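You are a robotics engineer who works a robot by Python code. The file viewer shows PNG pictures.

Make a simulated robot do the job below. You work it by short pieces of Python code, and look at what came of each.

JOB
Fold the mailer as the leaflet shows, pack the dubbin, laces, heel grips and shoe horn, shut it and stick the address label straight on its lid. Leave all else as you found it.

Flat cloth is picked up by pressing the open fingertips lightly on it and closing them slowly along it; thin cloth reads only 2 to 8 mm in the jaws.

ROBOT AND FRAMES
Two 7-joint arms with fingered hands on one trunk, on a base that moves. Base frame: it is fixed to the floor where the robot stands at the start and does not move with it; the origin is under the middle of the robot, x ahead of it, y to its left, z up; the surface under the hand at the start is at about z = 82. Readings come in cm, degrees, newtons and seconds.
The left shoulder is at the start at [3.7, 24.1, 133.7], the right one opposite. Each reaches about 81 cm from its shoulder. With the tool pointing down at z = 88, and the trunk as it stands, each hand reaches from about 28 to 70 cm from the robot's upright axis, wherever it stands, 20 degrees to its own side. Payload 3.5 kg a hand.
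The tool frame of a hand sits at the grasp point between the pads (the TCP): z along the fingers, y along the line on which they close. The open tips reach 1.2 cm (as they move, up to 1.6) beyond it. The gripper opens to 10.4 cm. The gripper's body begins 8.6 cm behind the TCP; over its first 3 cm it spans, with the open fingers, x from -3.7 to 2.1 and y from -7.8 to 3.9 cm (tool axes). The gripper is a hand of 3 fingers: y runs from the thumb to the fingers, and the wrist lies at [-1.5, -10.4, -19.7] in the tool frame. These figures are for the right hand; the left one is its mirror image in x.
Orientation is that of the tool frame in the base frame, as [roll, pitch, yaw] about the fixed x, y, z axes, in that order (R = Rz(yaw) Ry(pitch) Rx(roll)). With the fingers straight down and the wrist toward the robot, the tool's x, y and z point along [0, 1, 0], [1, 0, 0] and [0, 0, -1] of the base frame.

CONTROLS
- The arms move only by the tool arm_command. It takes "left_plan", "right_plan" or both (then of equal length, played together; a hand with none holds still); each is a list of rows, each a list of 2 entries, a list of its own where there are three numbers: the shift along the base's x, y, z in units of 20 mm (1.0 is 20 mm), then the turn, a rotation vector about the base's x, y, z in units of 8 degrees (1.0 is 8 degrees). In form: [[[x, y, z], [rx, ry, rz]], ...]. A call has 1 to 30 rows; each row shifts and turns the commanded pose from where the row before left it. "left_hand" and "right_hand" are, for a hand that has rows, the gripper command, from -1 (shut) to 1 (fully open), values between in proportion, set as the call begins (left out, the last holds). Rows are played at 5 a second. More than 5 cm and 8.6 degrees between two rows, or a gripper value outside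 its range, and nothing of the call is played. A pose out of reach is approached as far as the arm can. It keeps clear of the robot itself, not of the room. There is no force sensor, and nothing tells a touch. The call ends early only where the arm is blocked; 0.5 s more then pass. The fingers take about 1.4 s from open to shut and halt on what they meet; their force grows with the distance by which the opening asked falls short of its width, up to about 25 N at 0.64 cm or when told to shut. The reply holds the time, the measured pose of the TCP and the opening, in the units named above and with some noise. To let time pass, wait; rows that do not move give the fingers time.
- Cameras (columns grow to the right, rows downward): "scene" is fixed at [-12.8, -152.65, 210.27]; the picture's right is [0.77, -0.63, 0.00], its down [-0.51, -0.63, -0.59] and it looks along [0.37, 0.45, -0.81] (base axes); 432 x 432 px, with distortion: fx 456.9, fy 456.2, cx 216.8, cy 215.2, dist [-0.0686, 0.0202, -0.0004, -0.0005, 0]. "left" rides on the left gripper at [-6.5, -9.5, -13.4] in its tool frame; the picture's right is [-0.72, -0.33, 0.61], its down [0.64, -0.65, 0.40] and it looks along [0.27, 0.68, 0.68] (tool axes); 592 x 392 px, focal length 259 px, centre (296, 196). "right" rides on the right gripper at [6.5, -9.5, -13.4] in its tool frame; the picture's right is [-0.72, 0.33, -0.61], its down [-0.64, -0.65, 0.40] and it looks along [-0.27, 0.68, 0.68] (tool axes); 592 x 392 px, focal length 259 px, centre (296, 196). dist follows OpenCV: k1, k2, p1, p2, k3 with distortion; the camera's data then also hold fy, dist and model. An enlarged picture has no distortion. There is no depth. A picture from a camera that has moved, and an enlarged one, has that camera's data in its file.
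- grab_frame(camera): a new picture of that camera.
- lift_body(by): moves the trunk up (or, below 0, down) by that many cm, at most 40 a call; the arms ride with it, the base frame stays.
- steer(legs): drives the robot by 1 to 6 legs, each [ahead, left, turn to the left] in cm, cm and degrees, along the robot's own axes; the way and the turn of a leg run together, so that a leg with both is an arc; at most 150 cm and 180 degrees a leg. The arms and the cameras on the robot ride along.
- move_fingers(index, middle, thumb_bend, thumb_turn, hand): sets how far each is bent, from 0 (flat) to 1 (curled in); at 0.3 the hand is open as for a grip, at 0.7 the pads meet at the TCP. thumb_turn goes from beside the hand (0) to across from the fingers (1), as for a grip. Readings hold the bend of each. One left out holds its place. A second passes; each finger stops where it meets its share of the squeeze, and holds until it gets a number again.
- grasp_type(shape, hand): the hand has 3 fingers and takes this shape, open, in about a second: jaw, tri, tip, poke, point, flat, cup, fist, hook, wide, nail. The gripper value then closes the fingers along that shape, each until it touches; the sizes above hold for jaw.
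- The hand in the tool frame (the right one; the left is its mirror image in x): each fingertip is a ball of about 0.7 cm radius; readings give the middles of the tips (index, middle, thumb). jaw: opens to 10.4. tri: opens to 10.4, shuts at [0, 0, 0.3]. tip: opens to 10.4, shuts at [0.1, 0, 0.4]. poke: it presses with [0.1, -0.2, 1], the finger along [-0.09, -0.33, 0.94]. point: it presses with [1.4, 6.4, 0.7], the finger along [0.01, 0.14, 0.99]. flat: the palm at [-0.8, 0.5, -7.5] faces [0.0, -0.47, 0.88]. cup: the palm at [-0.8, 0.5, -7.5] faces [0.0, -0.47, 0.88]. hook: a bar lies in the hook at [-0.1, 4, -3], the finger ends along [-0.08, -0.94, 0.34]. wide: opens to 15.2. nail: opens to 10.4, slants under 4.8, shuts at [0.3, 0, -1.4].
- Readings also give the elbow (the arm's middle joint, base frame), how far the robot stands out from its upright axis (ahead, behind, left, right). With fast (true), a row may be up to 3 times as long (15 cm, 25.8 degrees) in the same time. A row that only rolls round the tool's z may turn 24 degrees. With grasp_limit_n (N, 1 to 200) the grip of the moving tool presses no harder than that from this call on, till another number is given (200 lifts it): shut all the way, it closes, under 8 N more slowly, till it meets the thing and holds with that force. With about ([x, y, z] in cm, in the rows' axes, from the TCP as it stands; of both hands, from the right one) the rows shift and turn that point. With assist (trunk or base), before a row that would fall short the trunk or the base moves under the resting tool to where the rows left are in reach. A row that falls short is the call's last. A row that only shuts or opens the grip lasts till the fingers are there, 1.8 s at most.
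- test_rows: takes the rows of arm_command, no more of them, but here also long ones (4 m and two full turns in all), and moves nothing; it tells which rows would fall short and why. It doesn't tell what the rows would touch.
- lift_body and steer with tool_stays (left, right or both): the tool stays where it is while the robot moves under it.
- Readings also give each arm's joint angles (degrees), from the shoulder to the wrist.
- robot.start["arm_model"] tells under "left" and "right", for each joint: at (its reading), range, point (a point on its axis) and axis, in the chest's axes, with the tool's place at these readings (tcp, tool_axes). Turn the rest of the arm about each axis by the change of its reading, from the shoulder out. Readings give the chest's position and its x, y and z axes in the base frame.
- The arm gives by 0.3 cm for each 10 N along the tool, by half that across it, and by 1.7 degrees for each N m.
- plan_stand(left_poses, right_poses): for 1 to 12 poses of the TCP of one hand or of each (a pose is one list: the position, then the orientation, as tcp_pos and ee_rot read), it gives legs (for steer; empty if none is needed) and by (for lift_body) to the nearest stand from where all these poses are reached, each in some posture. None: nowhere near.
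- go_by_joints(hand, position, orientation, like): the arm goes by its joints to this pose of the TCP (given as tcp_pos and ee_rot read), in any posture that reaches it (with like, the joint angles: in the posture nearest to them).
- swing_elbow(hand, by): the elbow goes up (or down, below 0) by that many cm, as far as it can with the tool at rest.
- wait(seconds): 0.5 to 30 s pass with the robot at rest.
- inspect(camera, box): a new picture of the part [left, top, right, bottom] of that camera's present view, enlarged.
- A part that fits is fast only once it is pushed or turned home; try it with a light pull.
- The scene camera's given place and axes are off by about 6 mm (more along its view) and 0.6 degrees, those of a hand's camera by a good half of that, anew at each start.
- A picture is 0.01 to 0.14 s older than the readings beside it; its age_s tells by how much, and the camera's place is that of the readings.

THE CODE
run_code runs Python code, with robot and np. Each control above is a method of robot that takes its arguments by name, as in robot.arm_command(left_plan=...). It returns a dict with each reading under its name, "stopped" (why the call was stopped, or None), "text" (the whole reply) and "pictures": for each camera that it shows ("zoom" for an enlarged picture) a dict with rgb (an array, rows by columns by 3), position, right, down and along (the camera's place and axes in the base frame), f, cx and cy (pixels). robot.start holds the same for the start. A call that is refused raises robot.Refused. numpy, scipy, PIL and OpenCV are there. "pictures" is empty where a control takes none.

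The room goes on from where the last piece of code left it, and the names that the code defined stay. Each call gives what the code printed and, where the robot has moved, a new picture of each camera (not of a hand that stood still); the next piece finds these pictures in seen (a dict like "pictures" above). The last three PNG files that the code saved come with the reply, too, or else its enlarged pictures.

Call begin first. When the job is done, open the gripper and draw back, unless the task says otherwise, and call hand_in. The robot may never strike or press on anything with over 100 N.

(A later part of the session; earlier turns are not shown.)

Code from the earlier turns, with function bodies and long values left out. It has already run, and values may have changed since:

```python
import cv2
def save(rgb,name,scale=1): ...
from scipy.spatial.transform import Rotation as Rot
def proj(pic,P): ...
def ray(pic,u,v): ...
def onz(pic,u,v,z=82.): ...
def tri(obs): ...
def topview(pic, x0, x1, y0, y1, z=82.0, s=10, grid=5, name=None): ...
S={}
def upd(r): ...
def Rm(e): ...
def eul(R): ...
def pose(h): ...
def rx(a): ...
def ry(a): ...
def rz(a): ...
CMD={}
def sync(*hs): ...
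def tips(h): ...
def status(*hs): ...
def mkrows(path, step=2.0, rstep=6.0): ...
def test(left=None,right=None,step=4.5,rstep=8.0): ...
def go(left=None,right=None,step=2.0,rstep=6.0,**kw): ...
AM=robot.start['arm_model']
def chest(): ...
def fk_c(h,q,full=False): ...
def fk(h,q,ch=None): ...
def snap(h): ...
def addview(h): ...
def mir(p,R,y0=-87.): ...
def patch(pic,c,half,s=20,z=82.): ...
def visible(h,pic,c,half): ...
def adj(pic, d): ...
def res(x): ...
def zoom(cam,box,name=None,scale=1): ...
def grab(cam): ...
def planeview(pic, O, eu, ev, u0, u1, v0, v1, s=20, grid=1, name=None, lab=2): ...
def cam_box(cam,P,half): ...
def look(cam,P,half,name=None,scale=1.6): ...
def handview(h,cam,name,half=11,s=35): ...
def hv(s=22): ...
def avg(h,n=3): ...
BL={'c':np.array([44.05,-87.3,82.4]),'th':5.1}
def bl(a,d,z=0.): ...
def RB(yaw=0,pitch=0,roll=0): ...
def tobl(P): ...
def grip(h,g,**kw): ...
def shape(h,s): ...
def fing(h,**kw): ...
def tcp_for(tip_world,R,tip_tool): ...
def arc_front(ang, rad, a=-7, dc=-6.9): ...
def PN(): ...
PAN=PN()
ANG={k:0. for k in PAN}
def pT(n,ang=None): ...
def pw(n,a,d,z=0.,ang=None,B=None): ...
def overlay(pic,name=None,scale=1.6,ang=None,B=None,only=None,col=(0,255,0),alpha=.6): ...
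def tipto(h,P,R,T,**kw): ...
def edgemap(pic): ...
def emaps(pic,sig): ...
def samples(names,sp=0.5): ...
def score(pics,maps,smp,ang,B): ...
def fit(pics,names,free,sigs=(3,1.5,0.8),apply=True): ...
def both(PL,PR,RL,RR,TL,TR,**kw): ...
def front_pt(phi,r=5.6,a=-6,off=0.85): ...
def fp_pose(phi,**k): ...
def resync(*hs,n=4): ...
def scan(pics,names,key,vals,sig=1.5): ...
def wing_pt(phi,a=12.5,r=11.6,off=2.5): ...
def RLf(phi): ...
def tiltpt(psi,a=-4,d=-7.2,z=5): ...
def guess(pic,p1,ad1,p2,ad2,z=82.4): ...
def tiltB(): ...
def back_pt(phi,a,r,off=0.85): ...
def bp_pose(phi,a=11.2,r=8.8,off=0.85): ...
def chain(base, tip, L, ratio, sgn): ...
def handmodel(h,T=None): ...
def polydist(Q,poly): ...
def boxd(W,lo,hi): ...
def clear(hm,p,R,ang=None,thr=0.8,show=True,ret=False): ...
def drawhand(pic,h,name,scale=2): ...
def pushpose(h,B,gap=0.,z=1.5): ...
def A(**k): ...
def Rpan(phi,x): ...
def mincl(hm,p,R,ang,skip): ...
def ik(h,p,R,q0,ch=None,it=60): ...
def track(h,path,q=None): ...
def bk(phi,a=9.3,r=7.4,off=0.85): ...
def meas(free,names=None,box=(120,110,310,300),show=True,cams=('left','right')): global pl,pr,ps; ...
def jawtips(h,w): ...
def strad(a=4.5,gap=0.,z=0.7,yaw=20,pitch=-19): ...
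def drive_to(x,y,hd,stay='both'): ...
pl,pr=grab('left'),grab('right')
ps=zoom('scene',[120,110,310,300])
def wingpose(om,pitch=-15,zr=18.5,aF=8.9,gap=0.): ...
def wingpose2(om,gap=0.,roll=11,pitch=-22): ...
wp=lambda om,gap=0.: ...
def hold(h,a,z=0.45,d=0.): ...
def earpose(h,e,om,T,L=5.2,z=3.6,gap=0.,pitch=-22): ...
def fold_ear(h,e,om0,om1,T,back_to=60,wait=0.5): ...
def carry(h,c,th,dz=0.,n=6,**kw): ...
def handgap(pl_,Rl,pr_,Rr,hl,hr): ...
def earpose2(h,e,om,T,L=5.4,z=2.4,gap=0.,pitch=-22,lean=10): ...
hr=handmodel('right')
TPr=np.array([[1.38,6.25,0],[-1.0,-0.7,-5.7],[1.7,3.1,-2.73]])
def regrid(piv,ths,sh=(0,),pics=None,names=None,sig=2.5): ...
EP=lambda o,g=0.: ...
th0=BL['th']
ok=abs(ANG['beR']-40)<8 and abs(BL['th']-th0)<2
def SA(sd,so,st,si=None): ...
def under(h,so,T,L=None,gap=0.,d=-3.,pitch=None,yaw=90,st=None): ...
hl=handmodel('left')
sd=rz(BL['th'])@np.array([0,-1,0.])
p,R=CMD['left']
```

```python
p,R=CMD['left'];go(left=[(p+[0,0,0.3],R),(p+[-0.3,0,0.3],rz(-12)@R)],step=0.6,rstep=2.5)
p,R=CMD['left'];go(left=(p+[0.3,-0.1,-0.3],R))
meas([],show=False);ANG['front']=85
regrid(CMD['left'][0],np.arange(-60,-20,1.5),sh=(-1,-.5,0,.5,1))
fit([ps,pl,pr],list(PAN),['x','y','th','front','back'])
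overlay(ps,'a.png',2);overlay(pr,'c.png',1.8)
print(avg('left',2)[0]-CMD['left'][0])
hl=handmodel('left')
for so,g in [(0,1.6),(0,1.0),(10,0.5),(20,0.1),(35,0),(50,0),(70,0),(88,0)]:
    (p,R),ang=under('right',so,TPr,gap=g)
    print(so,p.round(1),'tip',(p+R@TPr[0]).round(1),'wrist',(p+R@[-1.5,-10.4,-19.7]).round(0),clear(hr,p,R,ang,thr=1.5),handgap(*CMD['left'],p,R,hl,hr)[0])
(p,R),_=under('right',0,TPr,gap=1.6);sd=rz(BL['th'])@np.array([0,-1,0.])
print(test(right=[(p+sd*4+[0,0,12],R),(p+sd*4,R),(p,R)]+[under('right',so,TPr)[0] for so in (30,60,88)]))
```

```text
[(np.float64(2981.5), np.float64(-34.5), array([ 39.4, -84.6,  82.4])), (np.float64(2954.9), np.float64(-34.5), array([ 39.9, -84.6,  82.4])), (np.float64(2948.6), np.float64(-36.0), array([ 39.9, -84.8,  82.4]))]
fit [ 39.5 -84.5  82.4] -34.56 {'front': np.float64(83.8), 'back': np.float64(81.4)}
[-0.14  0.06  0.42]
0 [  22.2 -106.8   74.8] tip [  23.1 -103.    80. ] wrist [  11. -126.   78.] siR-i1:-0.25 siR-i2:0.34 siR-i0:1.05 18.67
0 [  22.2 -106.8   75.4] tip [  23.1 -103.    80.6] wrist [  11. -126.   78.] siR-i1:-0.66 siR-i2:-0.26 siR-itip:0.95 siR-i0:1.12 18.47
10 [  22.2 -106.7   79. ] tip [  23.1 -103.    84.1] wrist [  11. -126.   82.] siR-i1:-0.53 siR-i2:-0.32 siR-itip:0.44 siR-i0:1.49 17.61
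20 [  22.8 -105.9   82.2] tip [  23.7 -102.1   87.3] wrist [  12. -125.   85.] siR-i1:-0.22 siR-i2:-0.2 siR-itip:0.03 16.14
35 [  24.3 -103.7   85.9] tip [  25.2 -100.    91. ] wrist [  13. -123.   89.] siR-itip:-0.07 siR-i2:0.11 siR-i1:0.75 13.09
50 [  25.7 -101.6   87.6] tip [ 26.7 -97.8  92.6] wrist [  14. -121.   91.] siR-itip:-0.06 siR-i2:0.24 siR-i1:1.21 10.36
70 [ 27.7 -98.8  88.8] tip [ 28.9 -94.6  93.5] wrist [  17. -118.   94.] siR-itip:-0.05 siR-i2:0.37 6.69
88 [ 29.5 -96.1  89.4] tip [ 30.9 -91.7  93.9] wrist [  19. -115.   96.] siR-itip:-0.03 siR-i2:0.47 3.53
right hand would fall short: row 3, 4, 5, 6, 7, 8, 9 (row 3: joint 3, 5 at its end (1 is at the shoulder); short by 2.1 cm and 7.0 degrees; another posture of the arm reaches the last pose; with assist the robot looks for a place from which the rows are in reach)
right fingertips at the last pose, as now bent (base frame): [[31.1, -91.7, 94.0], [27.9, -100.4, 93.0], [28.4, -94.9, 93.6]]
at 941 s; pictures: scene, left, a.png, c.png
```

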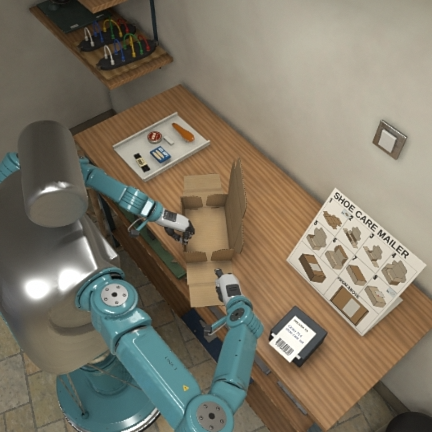

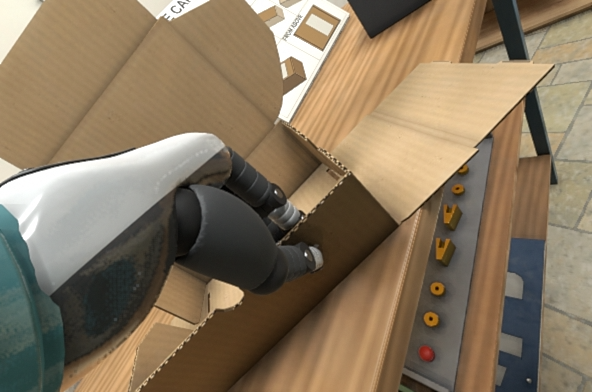

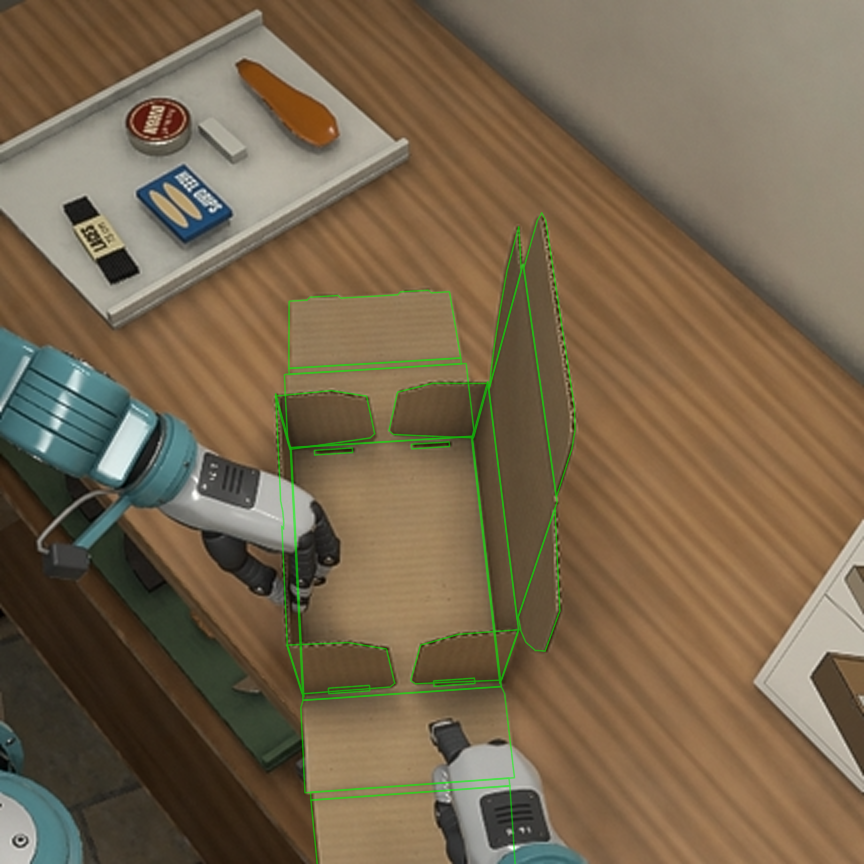

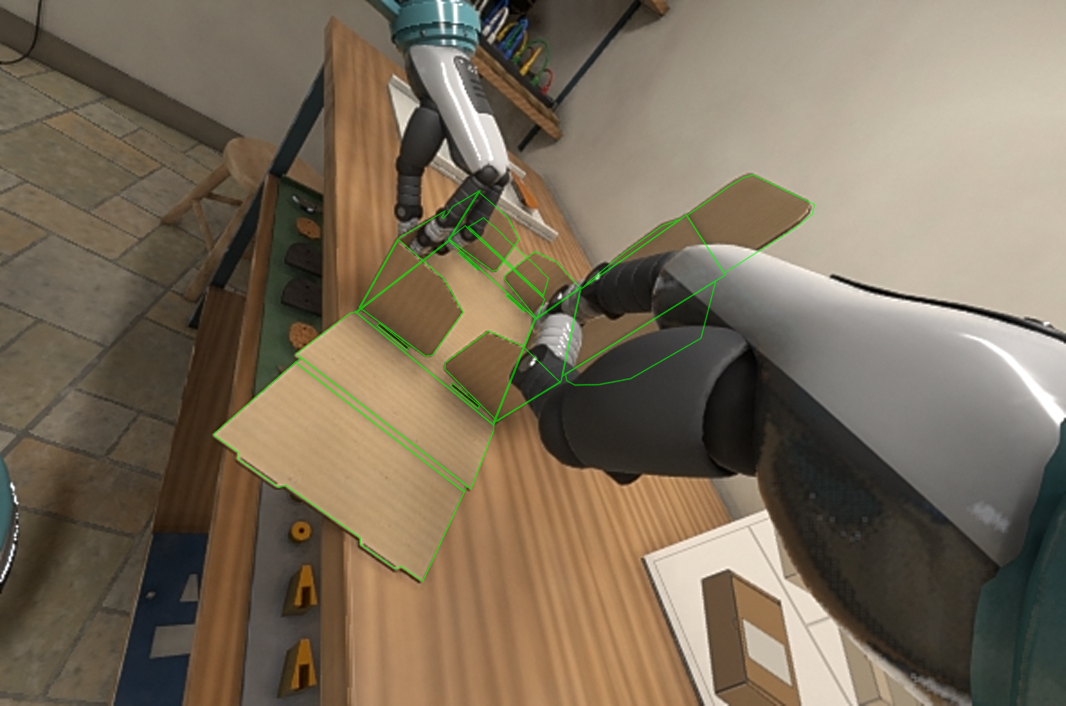

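```python
print(S['right_joint angles'],S['right_elbow'],AM['right']['range'],S['chest position'],S['robot x, y, heading'])
(p,R),_=under('right',0,TPr,gap=2.4)
rng=np.random.default_rng(0);lo,hi=np.array(AM['right']['range']).T
def sols(h,p,R,n=40):
    lo,hi=np.array(AM[h]['range']).T;out=[]
    for i in range(n):
        q,e,pts=ik(h,p,R,lo+(hi-lo)*rng.random(7))
        if e<0.1: out.append((np.minimum(q-lo,hi-q).min(),q,pts[3]))
    out.sort(key=lambda o:-o[0]);return out
for m,q,el in sols('right',p+sd*4,R)[:10]: print(round(m),q.round(0),el.round(0))
print('high')
for m,q,el in sols('right',p+sd*4+[0,0,14],R)[:10]: print(round(m),q.round(0),el.round(0))
```

```text
[84.3, 95.2, -102.9, 129.0, 123.9, -25.5, -58.1] [-3.62, -138.02, 121.3] [[-66.0, 170.0], [-23.0, 147.0], [-147.0, 147.0], [2.0, 144.0], [-164.0, 164.0], [-115.0, 115.0], [-172.0, 172.0]] [-5.4, -83.51, 121.97] [-9.39, -83.73, -0.1]
44 [ 10.  56. -69.  68.  23.  71.  13.] [  -1. -131.  103.]
35 [-14.  24.   9.  68. -47.  80.  53.] [ -11. -120.   95.]
33 [-14.  21.  13.  68. -52.  82.  55.] [ -10. -119.   95.]
32 [ -14.   24.    9.   68.  132.  -80. -127.] [ -11. -120.   95.]
31 [ -13.   20.   16.   68.  125.  -84. -124.] [ -10. -118.   94.]
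19 [  -8.    8.   34.   68.  106.  -96. -118.] [  -8. -113.   92.]
17 [ -15.   33.   -5.   68.  147.  -74. -135.] [ -10. -124.   97.]
15 [ -6.   5.  39.  68. -79. 100.  62.] [  -8. -112.   92.]
13 [  -4.    4.   42.   68.   98. -102. -117.] [  -7. -112.   92.]
6 [  49.   49. -141.   68.   65.   90.   -6.] [   9. -129.  105.]
high
38 [-26.  77. -27. 106.  24.  56.  15.] [  -6. -137.  114.]
38 [ -3.  82. -56. 106.  33.  59.   8.] [  -3. -137.  115.]
38 [-13.  81. -44. 106.  30.  58.  10.] [  -4. -137.  115.]
38 [-17.  80. -39. 106.  29.  57.  11.] [  -4. -137.  114.]
38 [ -1.  82. -58. 106.  33.  59.   8.] [  -3. -137.  115.]
38 [ 33.  83. -96. 106.  39.  62.   3.] [  -1. -137.  116.]
38 [  7.  83. -67. 106.  35.  60.   6.] [  -2. -137.  115.]
29 [-37.  46.   9. 106. -24.  56.  57.] [ -16. -129.  105.]
29 [-37.  48.   8. 106. -20.  55.  54.] [ -15. -130.  106.]
21 [-15.   3.  41. 106. -71.  94.  91.] [ -13. -111.   93.]
at 941 s; pictures: none, as the robot has not moved
```

```python
def jway(h,q1,hm,n=10,thr=4):
    q0=np.array(S[h+'_joint angles']);worst=99
    for t in np.linspace(0,1,n+1):
        P,T,pts,axs=fk(h,q0+(np.array(q1)-q0)*t)
        res=clear(hm,P,T,ret=True);k=min(res,key=lambda k:res[k].min());worst=min(worst,res[k].min())
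        print(round(t,1),P.round(0),k,round(res[k].min(),1),'elbow',pts[3].round(0))
    return worst
p0,R0=CMD['right'];go(right=(p0+[-3,-4,3],R0))
ph=p+sd*5+[0,0,17]
q1,e,_=ik('right',ph,R,[7,83,-67,106,35,60,6]);print(q1.round(0),e)
w=jway('right',q1,hr)
```

```text
[  6.  89. -67. 111.  37.  61.   6.] 0.0006510982496394527
0.0 [  23. -114.   99.] wR 13.4 elbow [ -10. -137.  122.]
0.1 [  25. -117.   96.] DISP 11.7 elbow [  -9. -137.  123.]
0.2 [  27. -119.   94.] DISP 8.8 elbow [  -7. -138.  123.]
0.3 [  29. -121.   92.] DISP 6.4 elbow [  -6. -138.  123.]
0.4 [  30. -122.   92.] DISP 5.2 elbow [  -5. -138.  123.]
0.5 [  31. -122.   91.] DISP 4.7 elbow [  -4. -138.  123.]
0.6 [  31. -120.   91.] DISP 5.1 elbow [  -3. -138.  122.]
0.7 [  30. -118.   90.] DISP 5.5 elbow [  -3. -138.  122.]
0.8 [  28. -116.   90.] DISP 6.9 elbow [  -2. -138.  121.]
0.9 [  24. -113.   91.] DISP 9.7 elbow [  -2. -138.  120.]
1.0 [  19. -111.   91.] siR 12.6 elbow [  -2. -138.  119.]
at 942 s; pictures: scene, right
```

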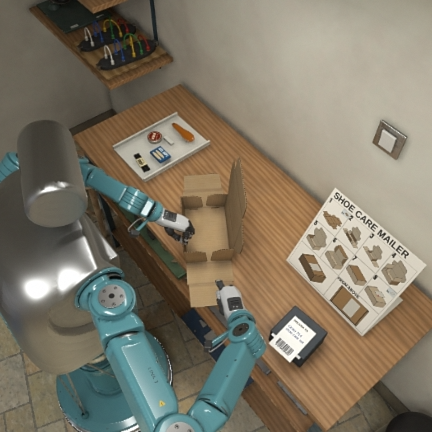

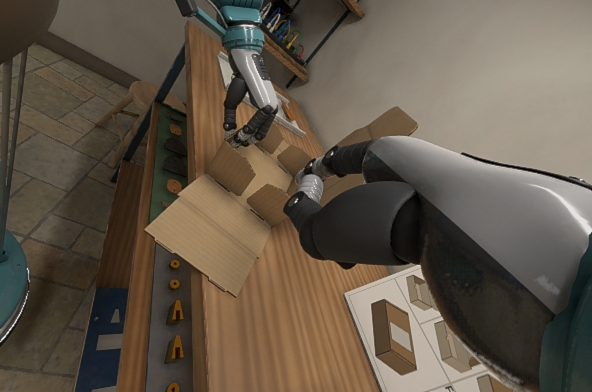

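```python
def gj(h,p,R,like=None):
    kw={'like':[float(x) for x in like]} if like is not None else {}
    r=upd(robot.go_by_joints(hand=h,position=[float(x) for x in p],orientation=[float(x) for x in Rot.from_matrix(R).as_euler('xyz',degrees=True)],**kw))
    CMD[h]=(np.array(p,float),R);resync(h,n=2);print(r.get('stopped'),S[h+'_joint angles'],CMD[h][0]-p);return r
ph=p+sd*6+[-2,0,23]
q1,e,_=ik('right',ph,R,[7,83,-67,106,35,60,6]);print(q1.round(0),e)
w=jway('right',q1,hr,n=5)
if w>7 and e<0.1:
    gj('right',ph,R,q1)
    print(test(right=[(p+sd*4+[0,0,12],R),(p+sd*4,R),(p,R)]+[under('right',so,TPr)[0] for so in (30,60,88)]))
```

```text
[  3. 102. -69. 122.  42.  67.   1.] 0.0004288360669273681
0.0 [  23. -114.   99.] wR 13.4 elbow [ -10. -137.  122.]
0.2 [  26. -120.   94.] DISP 9.3 elbow [  -9. -137.  124.]
0.4 [  28. -122.   93.] DISP 6.1 elbow [  -7. -137.  125.]
0.6 [  28. -121.   93.] DISP 6.8 elbow [  -6. -138.  126.]
0.8 [  24. -117.   94.] DISP 10.5 elbow [  -4. -138.  126.]
1.0 [  17. -112.   97.] DISP 17.6 elbow [  -2. -138.  126.]
at 942 s; pictures: none, as the robot has not moved
```

```python
p0,R0=CMD['right'];go(right=(p0+[-1,-1,5],R0))
ph=p+sd*6+[-2,0,26]
q1,e,_=ik('right',ph,R,[7,83,-67,106,35,60,6]);print(q1.round(0),e)
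w=jway('right',q1,hr,n=5)
if w>7 and e<0.1:
    gj('right',ph,R,q1)
    print(test(right=[(p+sd*4+[0,0,12],R),(p+sd*4,R),(p,R)]+[under('right',so,TPr)[0] for so in (30,60,88)]))
```

```text
[  4. 109. -69. 126.  44.  68.   2.] 0.0054222761181352795
0.0 [  21. -115.  104.] wR 15.7 elbow [ -12. -137.  122.]
0.2 [  26. -120.   99.] DISP 13.0 elbow [ -11. -137.  125.]
0.4 [  28. -124.   97.] DISP 9.7 elbow [  -9. -137.  127.]
0.6 [  28. -122.   97.] DISP 9.7 elbow [  -7. -137.  129.]
0.8 [  25. -117.   98.] DISP 12.9 elbow [  -5. -137.  129.]
1.0 [  17. -112.  100.] DISP 19.4 elbow [  -2. -137.  129.]
None [5.6, 109.5, -70.0, 127.2, 43.8, 68.2, 1.6] [ 0.02 -0.02  0.07]
every row is in reach
right fingertips at the last pose, as now bent (base frame): [[30.9, -91.7, 93.8], [27.8, -100.4, 92.9], [28.3, -94.9, 93.5]]
at 947 s; pictures: scene, right
```

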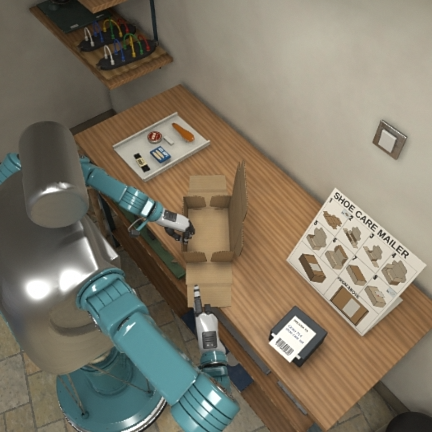

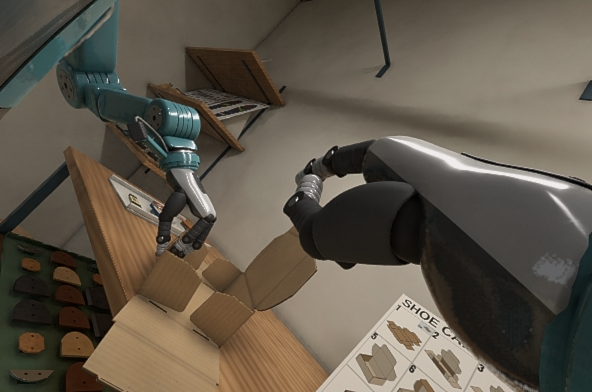

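```python
meas([],show=False)
regrid(CMD['left'][0],np.arange(-50,-25,1.5),sh=(-.5,0,.5))
fit([ps,pl,pr],list(PAN),['x','y','th','front','back'])
print(avg('left',2)[0]-CMD['left'][0])
overlay(ps,'a.png',2)
for pic,nm in((pl,'b.png'),(pr,'c.png')):
    im=overlay(pic,None,1.8)
    for (x,z,col) in[(26.4,82.25,(255,0,0)),(26.4,60,(0,0,255)),(22,70,(255,255,0))]:
        uv=proj(pic,np.array([[x,y,z] for y in np.arange(-130,-40,2.)]))*1.8
        for u in uv:
            if abs(u).max()<3000: cv2.circle(im,tuple(u.astype(int).tolist()),2,col,-1)
    save(im,nm)
```

```text
[(np.float64(2895.6), np.float64(-38.0), array([ 39.5, -85.1,  82.4])), (np.float64(2891.0), np.float64(-38.0), array([ 40. , -85.1,  82.4])), (np.float64(2876.1), np.float64(-36.5), array([ 39.5, -85.3,  82.4]))]
fit [ 39.81 -85.27  82.4 ] -38.05 {'front': np.float64(80.9), 'back': np.float64(81.9)}
[0.04 0.13 0.39]
at 949 s; pictures: scene, a.png, b.png, c.png
```

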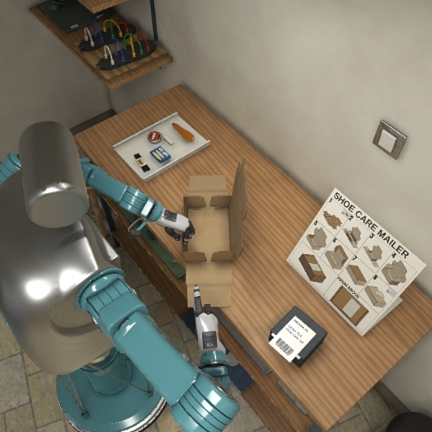

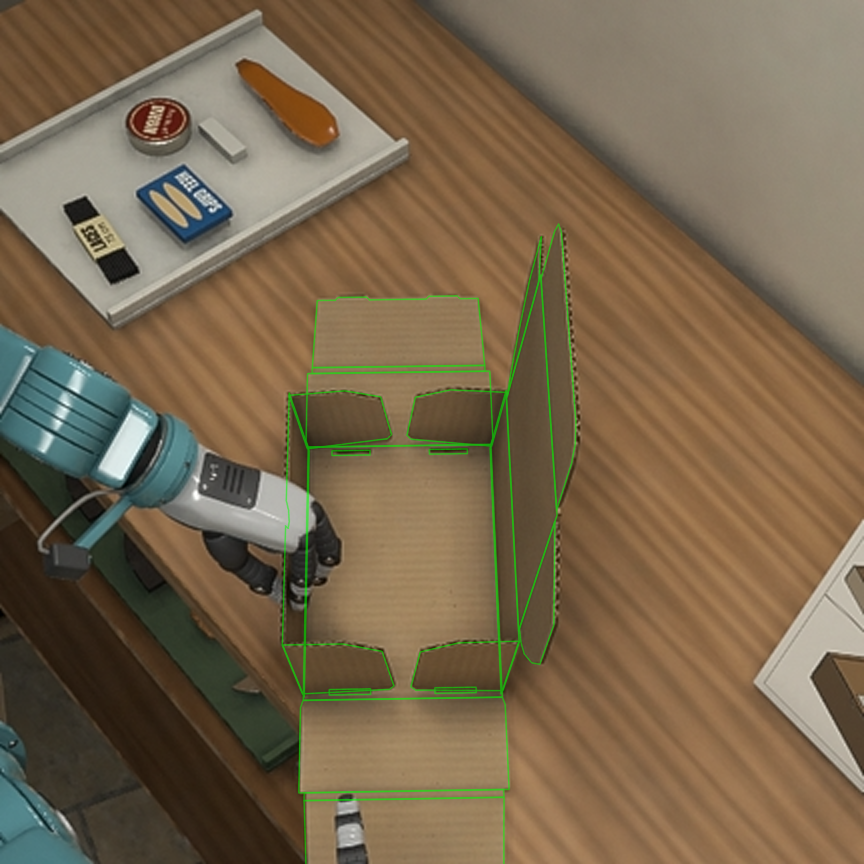

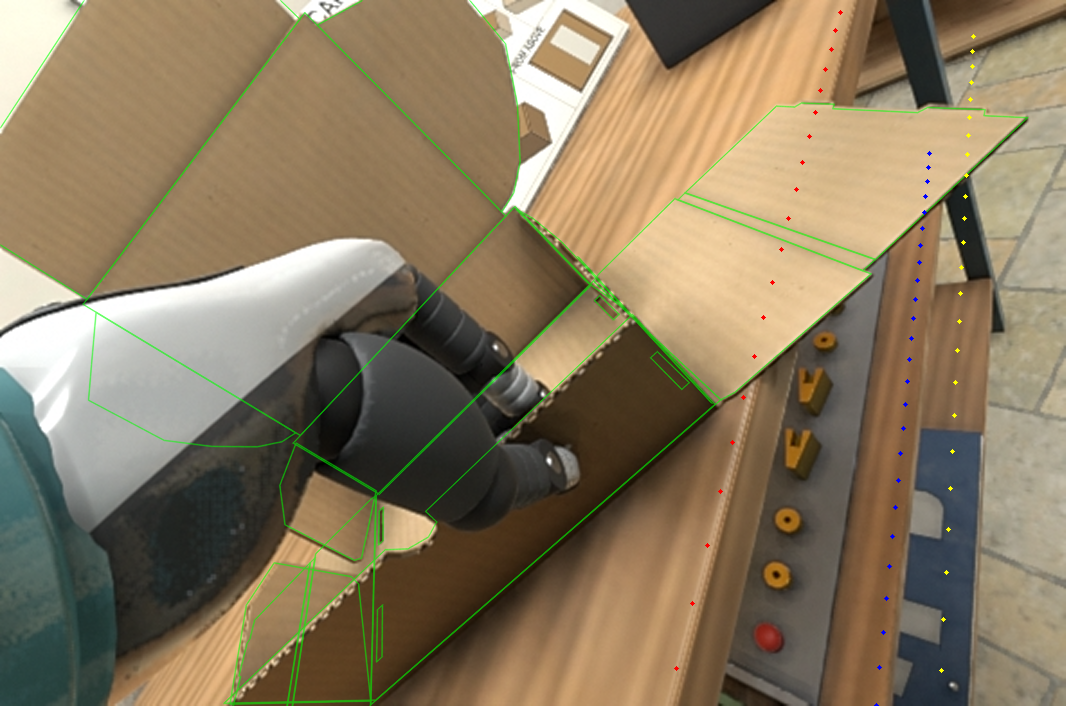

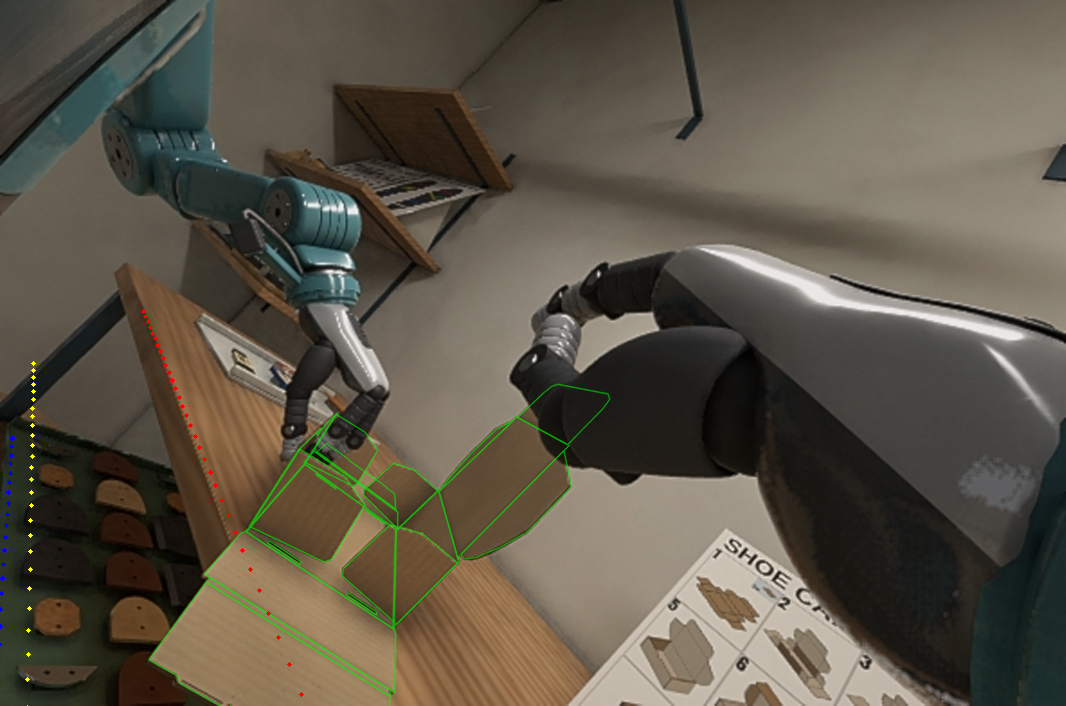

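```python
p,R=CMD['left'];go(left=(p+rz(BL['th'])@[0.6,0,0.05],R),step=.5)
sd=rz(BL['th'])@np.array([0,-1,0.])
(p,R),_=under('right',0,TPr,gap=2.6,d=-2)
print(clear(hr,p,R,thr=3),'|',clear(hr,p+sd*4.5,R,thr=3),'|',clear(hr,p+sd*4.5+[0,0,3],R,thr=3))
go(right=[(p+sd*4.5+[0,0,12],R),(p+sd*4.5,R)],step=2.5)
go(right=(p,R),step=1)
go(right=[under('right',so,TPr,gap=g,d=-2)[0] for so,g in [(0,1.5),(5,0.9),(10,0.6),(15,0.3),(20,0.1),(27,0),(35,0),(45,0)]],step=.8)
ANG.update(soR=45,stR=12,siR=12,front=86)
meas(['x','y','th','soR','siR'])
```

```text
siR-i1:0.79 siR-i2:1.34 siR-i0:1.42 TABLE-itip:2.47 siR-itip:2.55 TABLE-i2:2.71 |  | siR-itip:1.69 siR-i2:2.09
fit [ 40.2  -86.72  82.4 ] -46.68 {'soR': np.float64(53.2), 'siR': np.float64(3.3)}
at 959 s; pictures: scene, right, left, a.png, b.png, c.png
```

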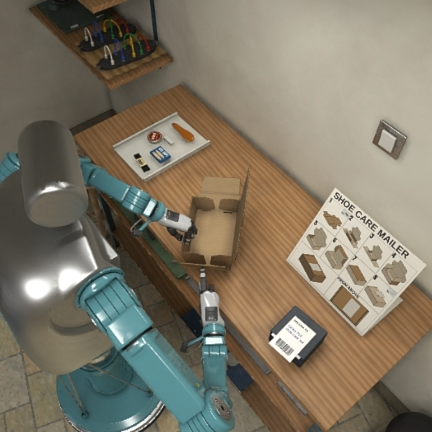

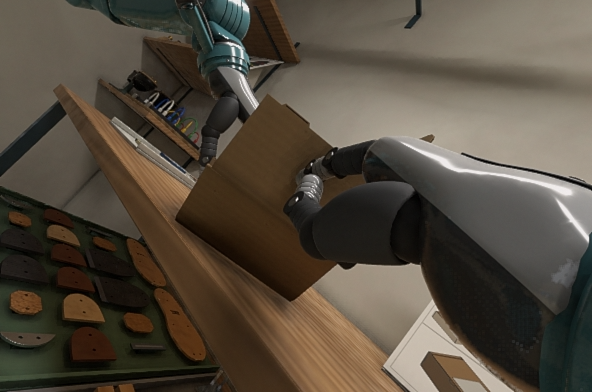

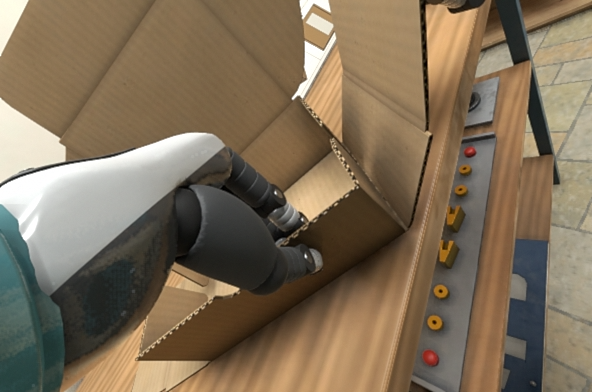

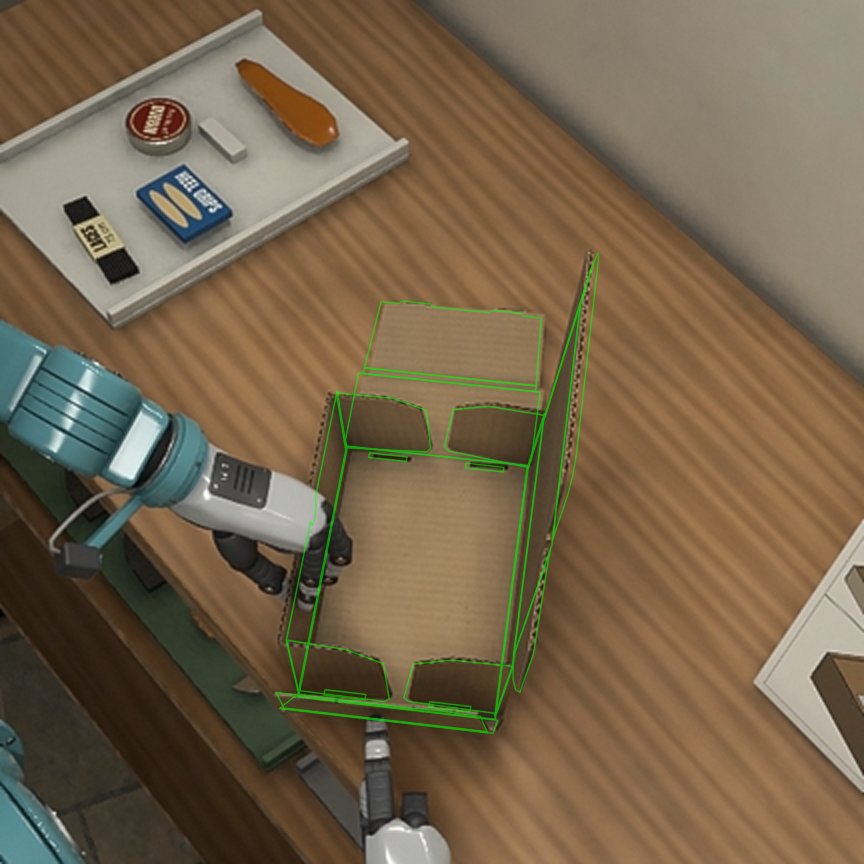

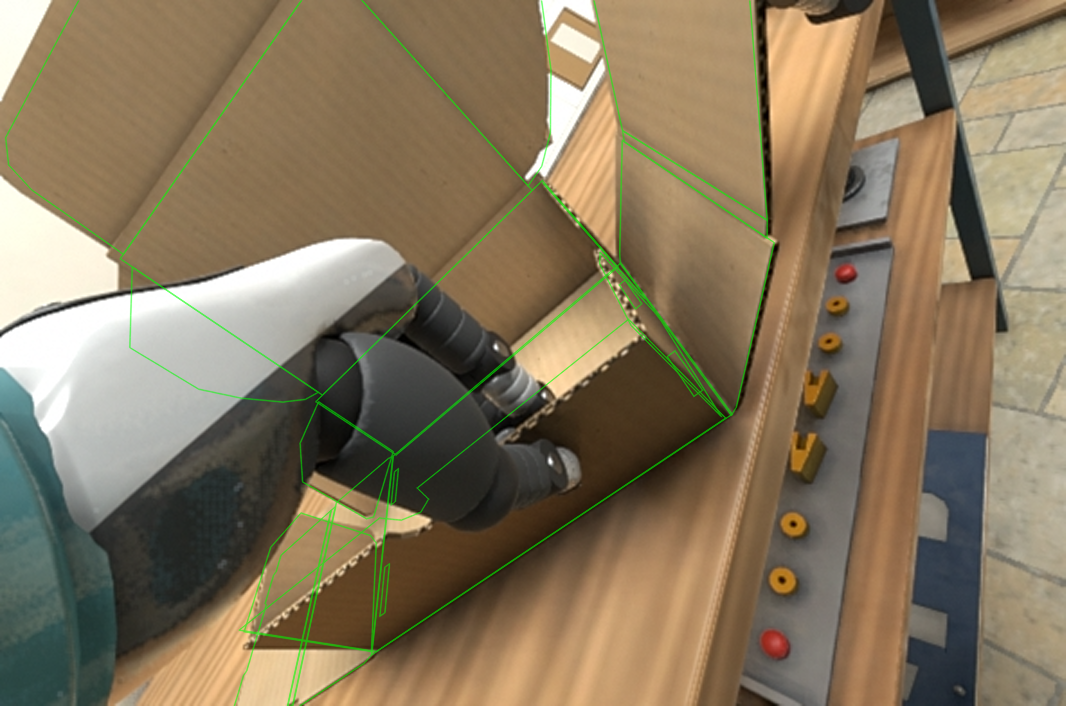

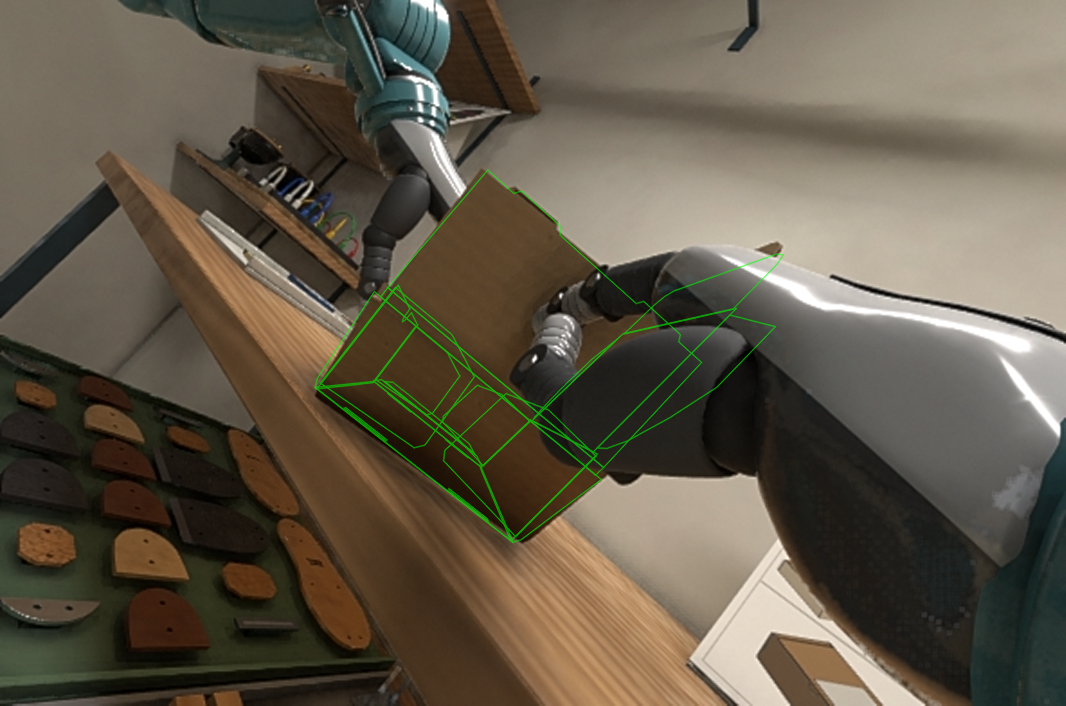

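```python
ANG['front']=83
hl=handmodel('left')
U=lambda so,**k:under('right',so,TPr,d=-2,st=8,yaw=98,**k)
for so in (53,70,88):
    (p,R),ang=U(so);print(so,clear(hr,p,R,ang,thr=1.5),handgap(*CMD['left'],p,R,hl,hr)[0],'| left:',clear(hl,*CMD['left'],ang,thr=2.5))
go(right=[U(so)[0] for so in (53,60,67,74,81,88)],step=.8,rstep=3)
ANG.update(soR=88,stR=8,siR=8)
meas(['x','y','th','soR','siR','front'])
```

```text
53 siR-itip:-0.08 siR-i2:0.15 siR-i1:0.91 10.76 | left: front-itip:-0.38 front-i2:-0.23 front-mtip:-0.22 front-ttip:0.09 front-m2:0.15 front-i1:0.18 front-t2:0.34 front-t1:1.05 front-m1:1.09
70 siR-itip:-0.07 siR-i2:0.28 siR-i1:1.38 7.63 | left: front-itip:-0.38 front-i2:-0.23 front-mtip:-0.22 front-ttip:0.09 front-m2:0.15 front-i1:0.18 front-t2:0.34 front-t1:1.05 front-m1:1.09
88 siR-itip:-0.05 siR-i2:0.4 4.56 | left: front-itip:-0.38 front-i2:-0.23 front-mtip:-0.22 front-ttip:0.09 front-m2:0.15 front-i1:0.18 front-t2:0.34 front-t1:1.05 front-m1:1.09
fit [ 40.22 -87.2   82.4 ] -46.36 {'soR': np.float64(88.5), 'siR': np.float64(10.1), 'front': np.float64(78.0)}
at 962 s; pictures: scene, right, a.png, b.png, c.png
```

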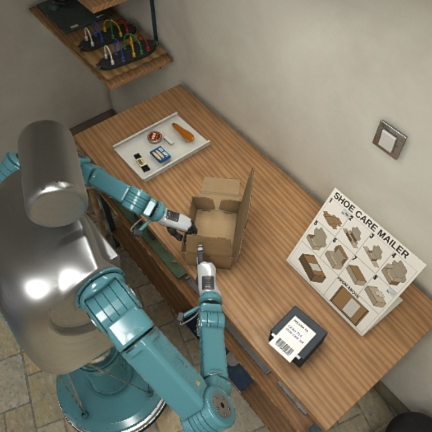

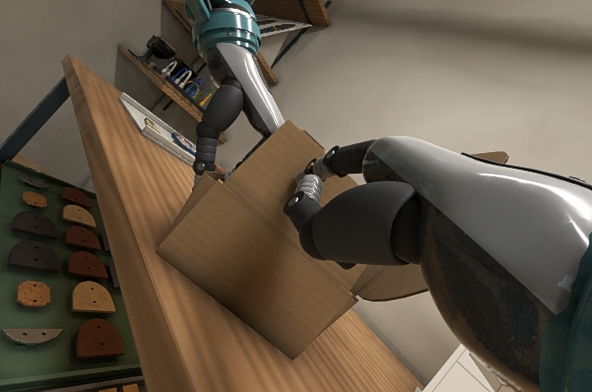

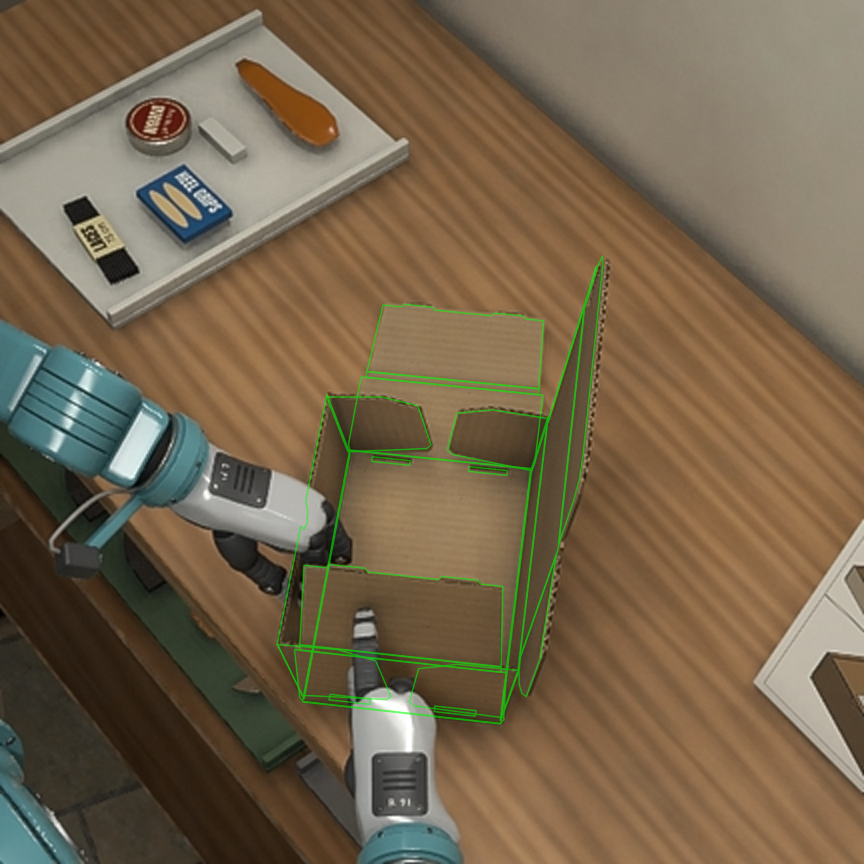

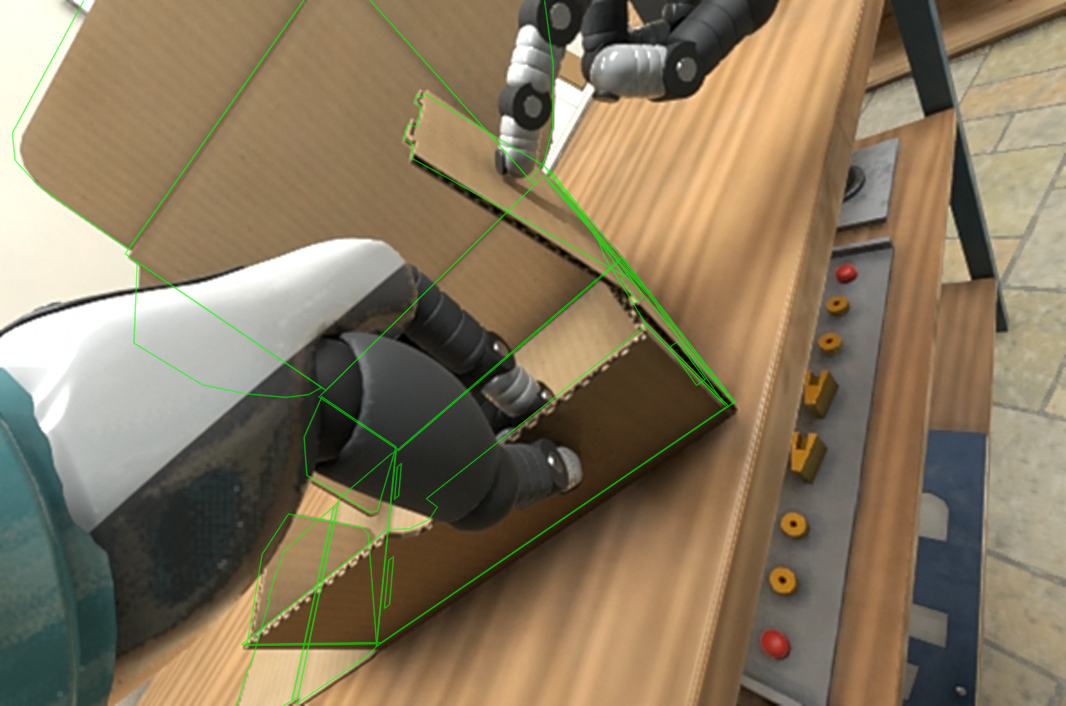

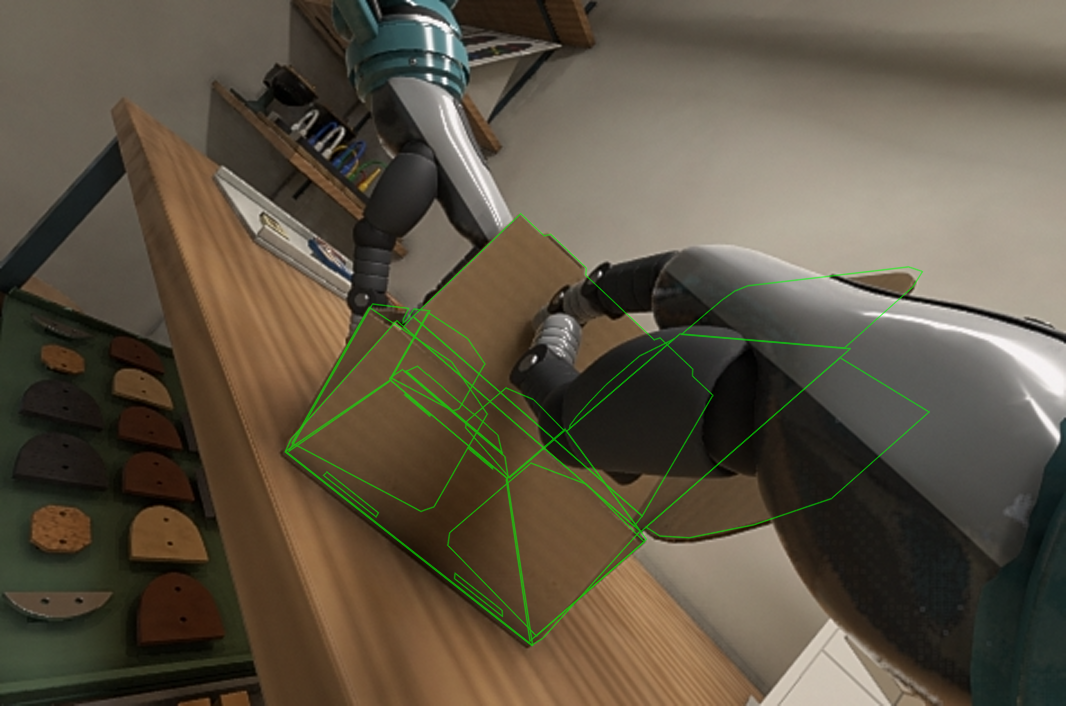

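```python
upd(robot.wait(seconds=3))
go(right=[U(so)[0] for so in (80,70,60,50,42)],step=1.5,rstep=3)
p,R=CMD['right'];sd=rz(BL['th'])@np.array([0,-1,0.]);go(right=(p+sd*4+[-1,0,3],R))
p,R=CMD['left'];go(left=(p+[0,0,0.4],R))
ANG.update(soR=58,stR=3,siR=3)
meas(['x','y','th','soR','siR','front','back'],show=False);overlay(ps,'a.png',2)
p,R=CMD['left'];print(p,eul(R))
path=[(p+(np.array([32.5,-89.5,p[2]])-p)*t,rz(42*t)@R) for t in np.linspace(0,1,7)[1:]]
print(test(left=path))
```

```text
fit [ 40.19 -87.    82.4 ] -46.73 {'soR': np.float64(61.2), 'siR': np.float64(4.7), 'front': np.float64(79.0), 'back': np.float64(81.2)}
[ 30.86 -85.11  87.53] [168.     0.    45.37]
every row is in reach
left fingertips at the last pose, as now bent (base frame): [[32.7, -90.0, 87.3], [33.1, -88.4, 87.3], [31.7, -89.5, 87.1]]
at 970 s; pictures: scene, right, a.png
```

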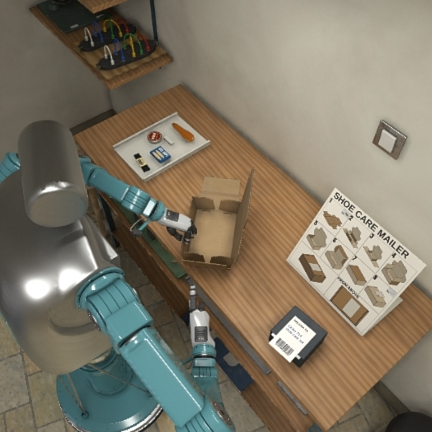

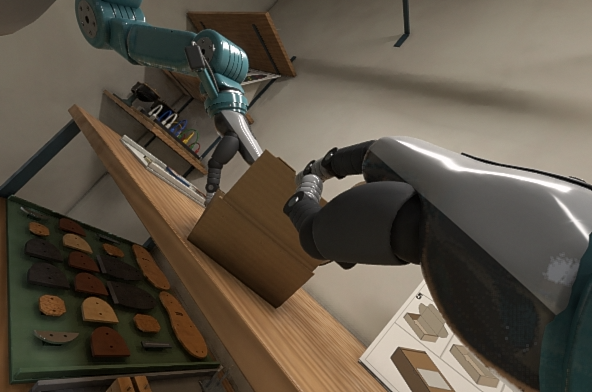

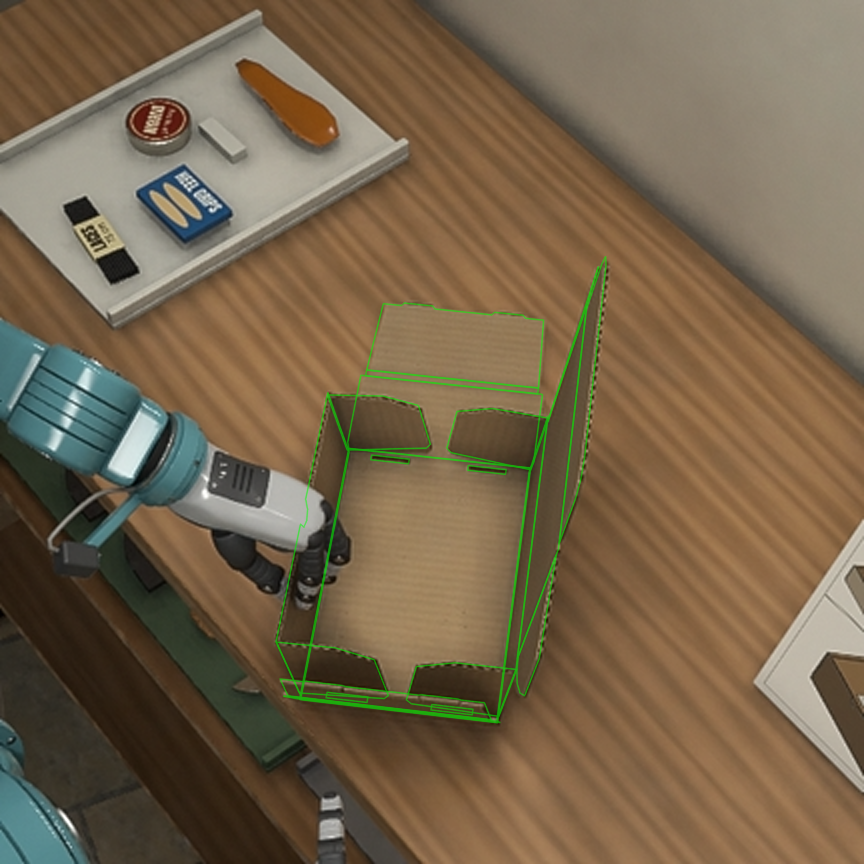

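```python
p_,R_=CMD['right'];go(right=(p_+[0,-6,12],R_))
go(left=path,step=1,rstep=2.5)
Q=rz(42);BL['c']=path[-1][0]+Q@(BL['c']-p);BL['c'][2]=82.4;BL['th']+=42
meas([],show=False)
regrid(CMD['left'][0],np.arange(-22,15,1.5),sh=(-1,-.5,0,.5,1))
fit([ps,pl,pr],list(PAN),['x','y','th','front','back','soR'])
overlay(ps,'a.png',2);overlay(pl,'b.png',1.8)
status()
```

```text
[(np.float64(2976.4), np.float64(-17.5), array([ 41.1, -86.6,  82.4])), (np.float64(2963.3), np.float64(-16.0), array([ 41.5, -86.4,  82.4])), (np.float64(2960.2), np.float64(-16.0), array([ 41. , -86.4,  82.4]))]
fit [ 41.18 -86.42  82.4 ] -17.24 {'front': np.float64(79.4), 'back': np.float64(80.9), 'soR': np.float64(60.2)}
left p [ 32.57 -89.35  87.54] err [0.07 0.15 0.01] roterr [-0.2   0.11 -0.17] w 0.01 bend [0.71, 0.7, 0.68, 1.0] 
   tips [[32.5, -89.96, 87.22], [33.26, -88.28, 87.13], [31.59, -89.25, 87.0]] 
   q [37.8, 2.5, -71.2, 107.7, -15.5, -97.0, 66.1] elbow [12.97, -61.24, 96.17]
right p [  19.07 -112.35  101.16] err [-0.01 -0.13 -0.04] roterr [-0.22  0.05  0.16] w 0.0 bend [0.29, 1.0, 0.99, 0.87] 
   tips [[20.23, -108.67, 106.16], [16.76, -116.91, 103.92], [17.45, -111.6, 105.27]] 
   q [5.9, 111.1, -67.3, 128.1, 49.0, 66.1, 2.1] elbow [-2.21, -136.5, 130.16]
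at 976 s; pictures: scene, right, left, a.png, b.png
```

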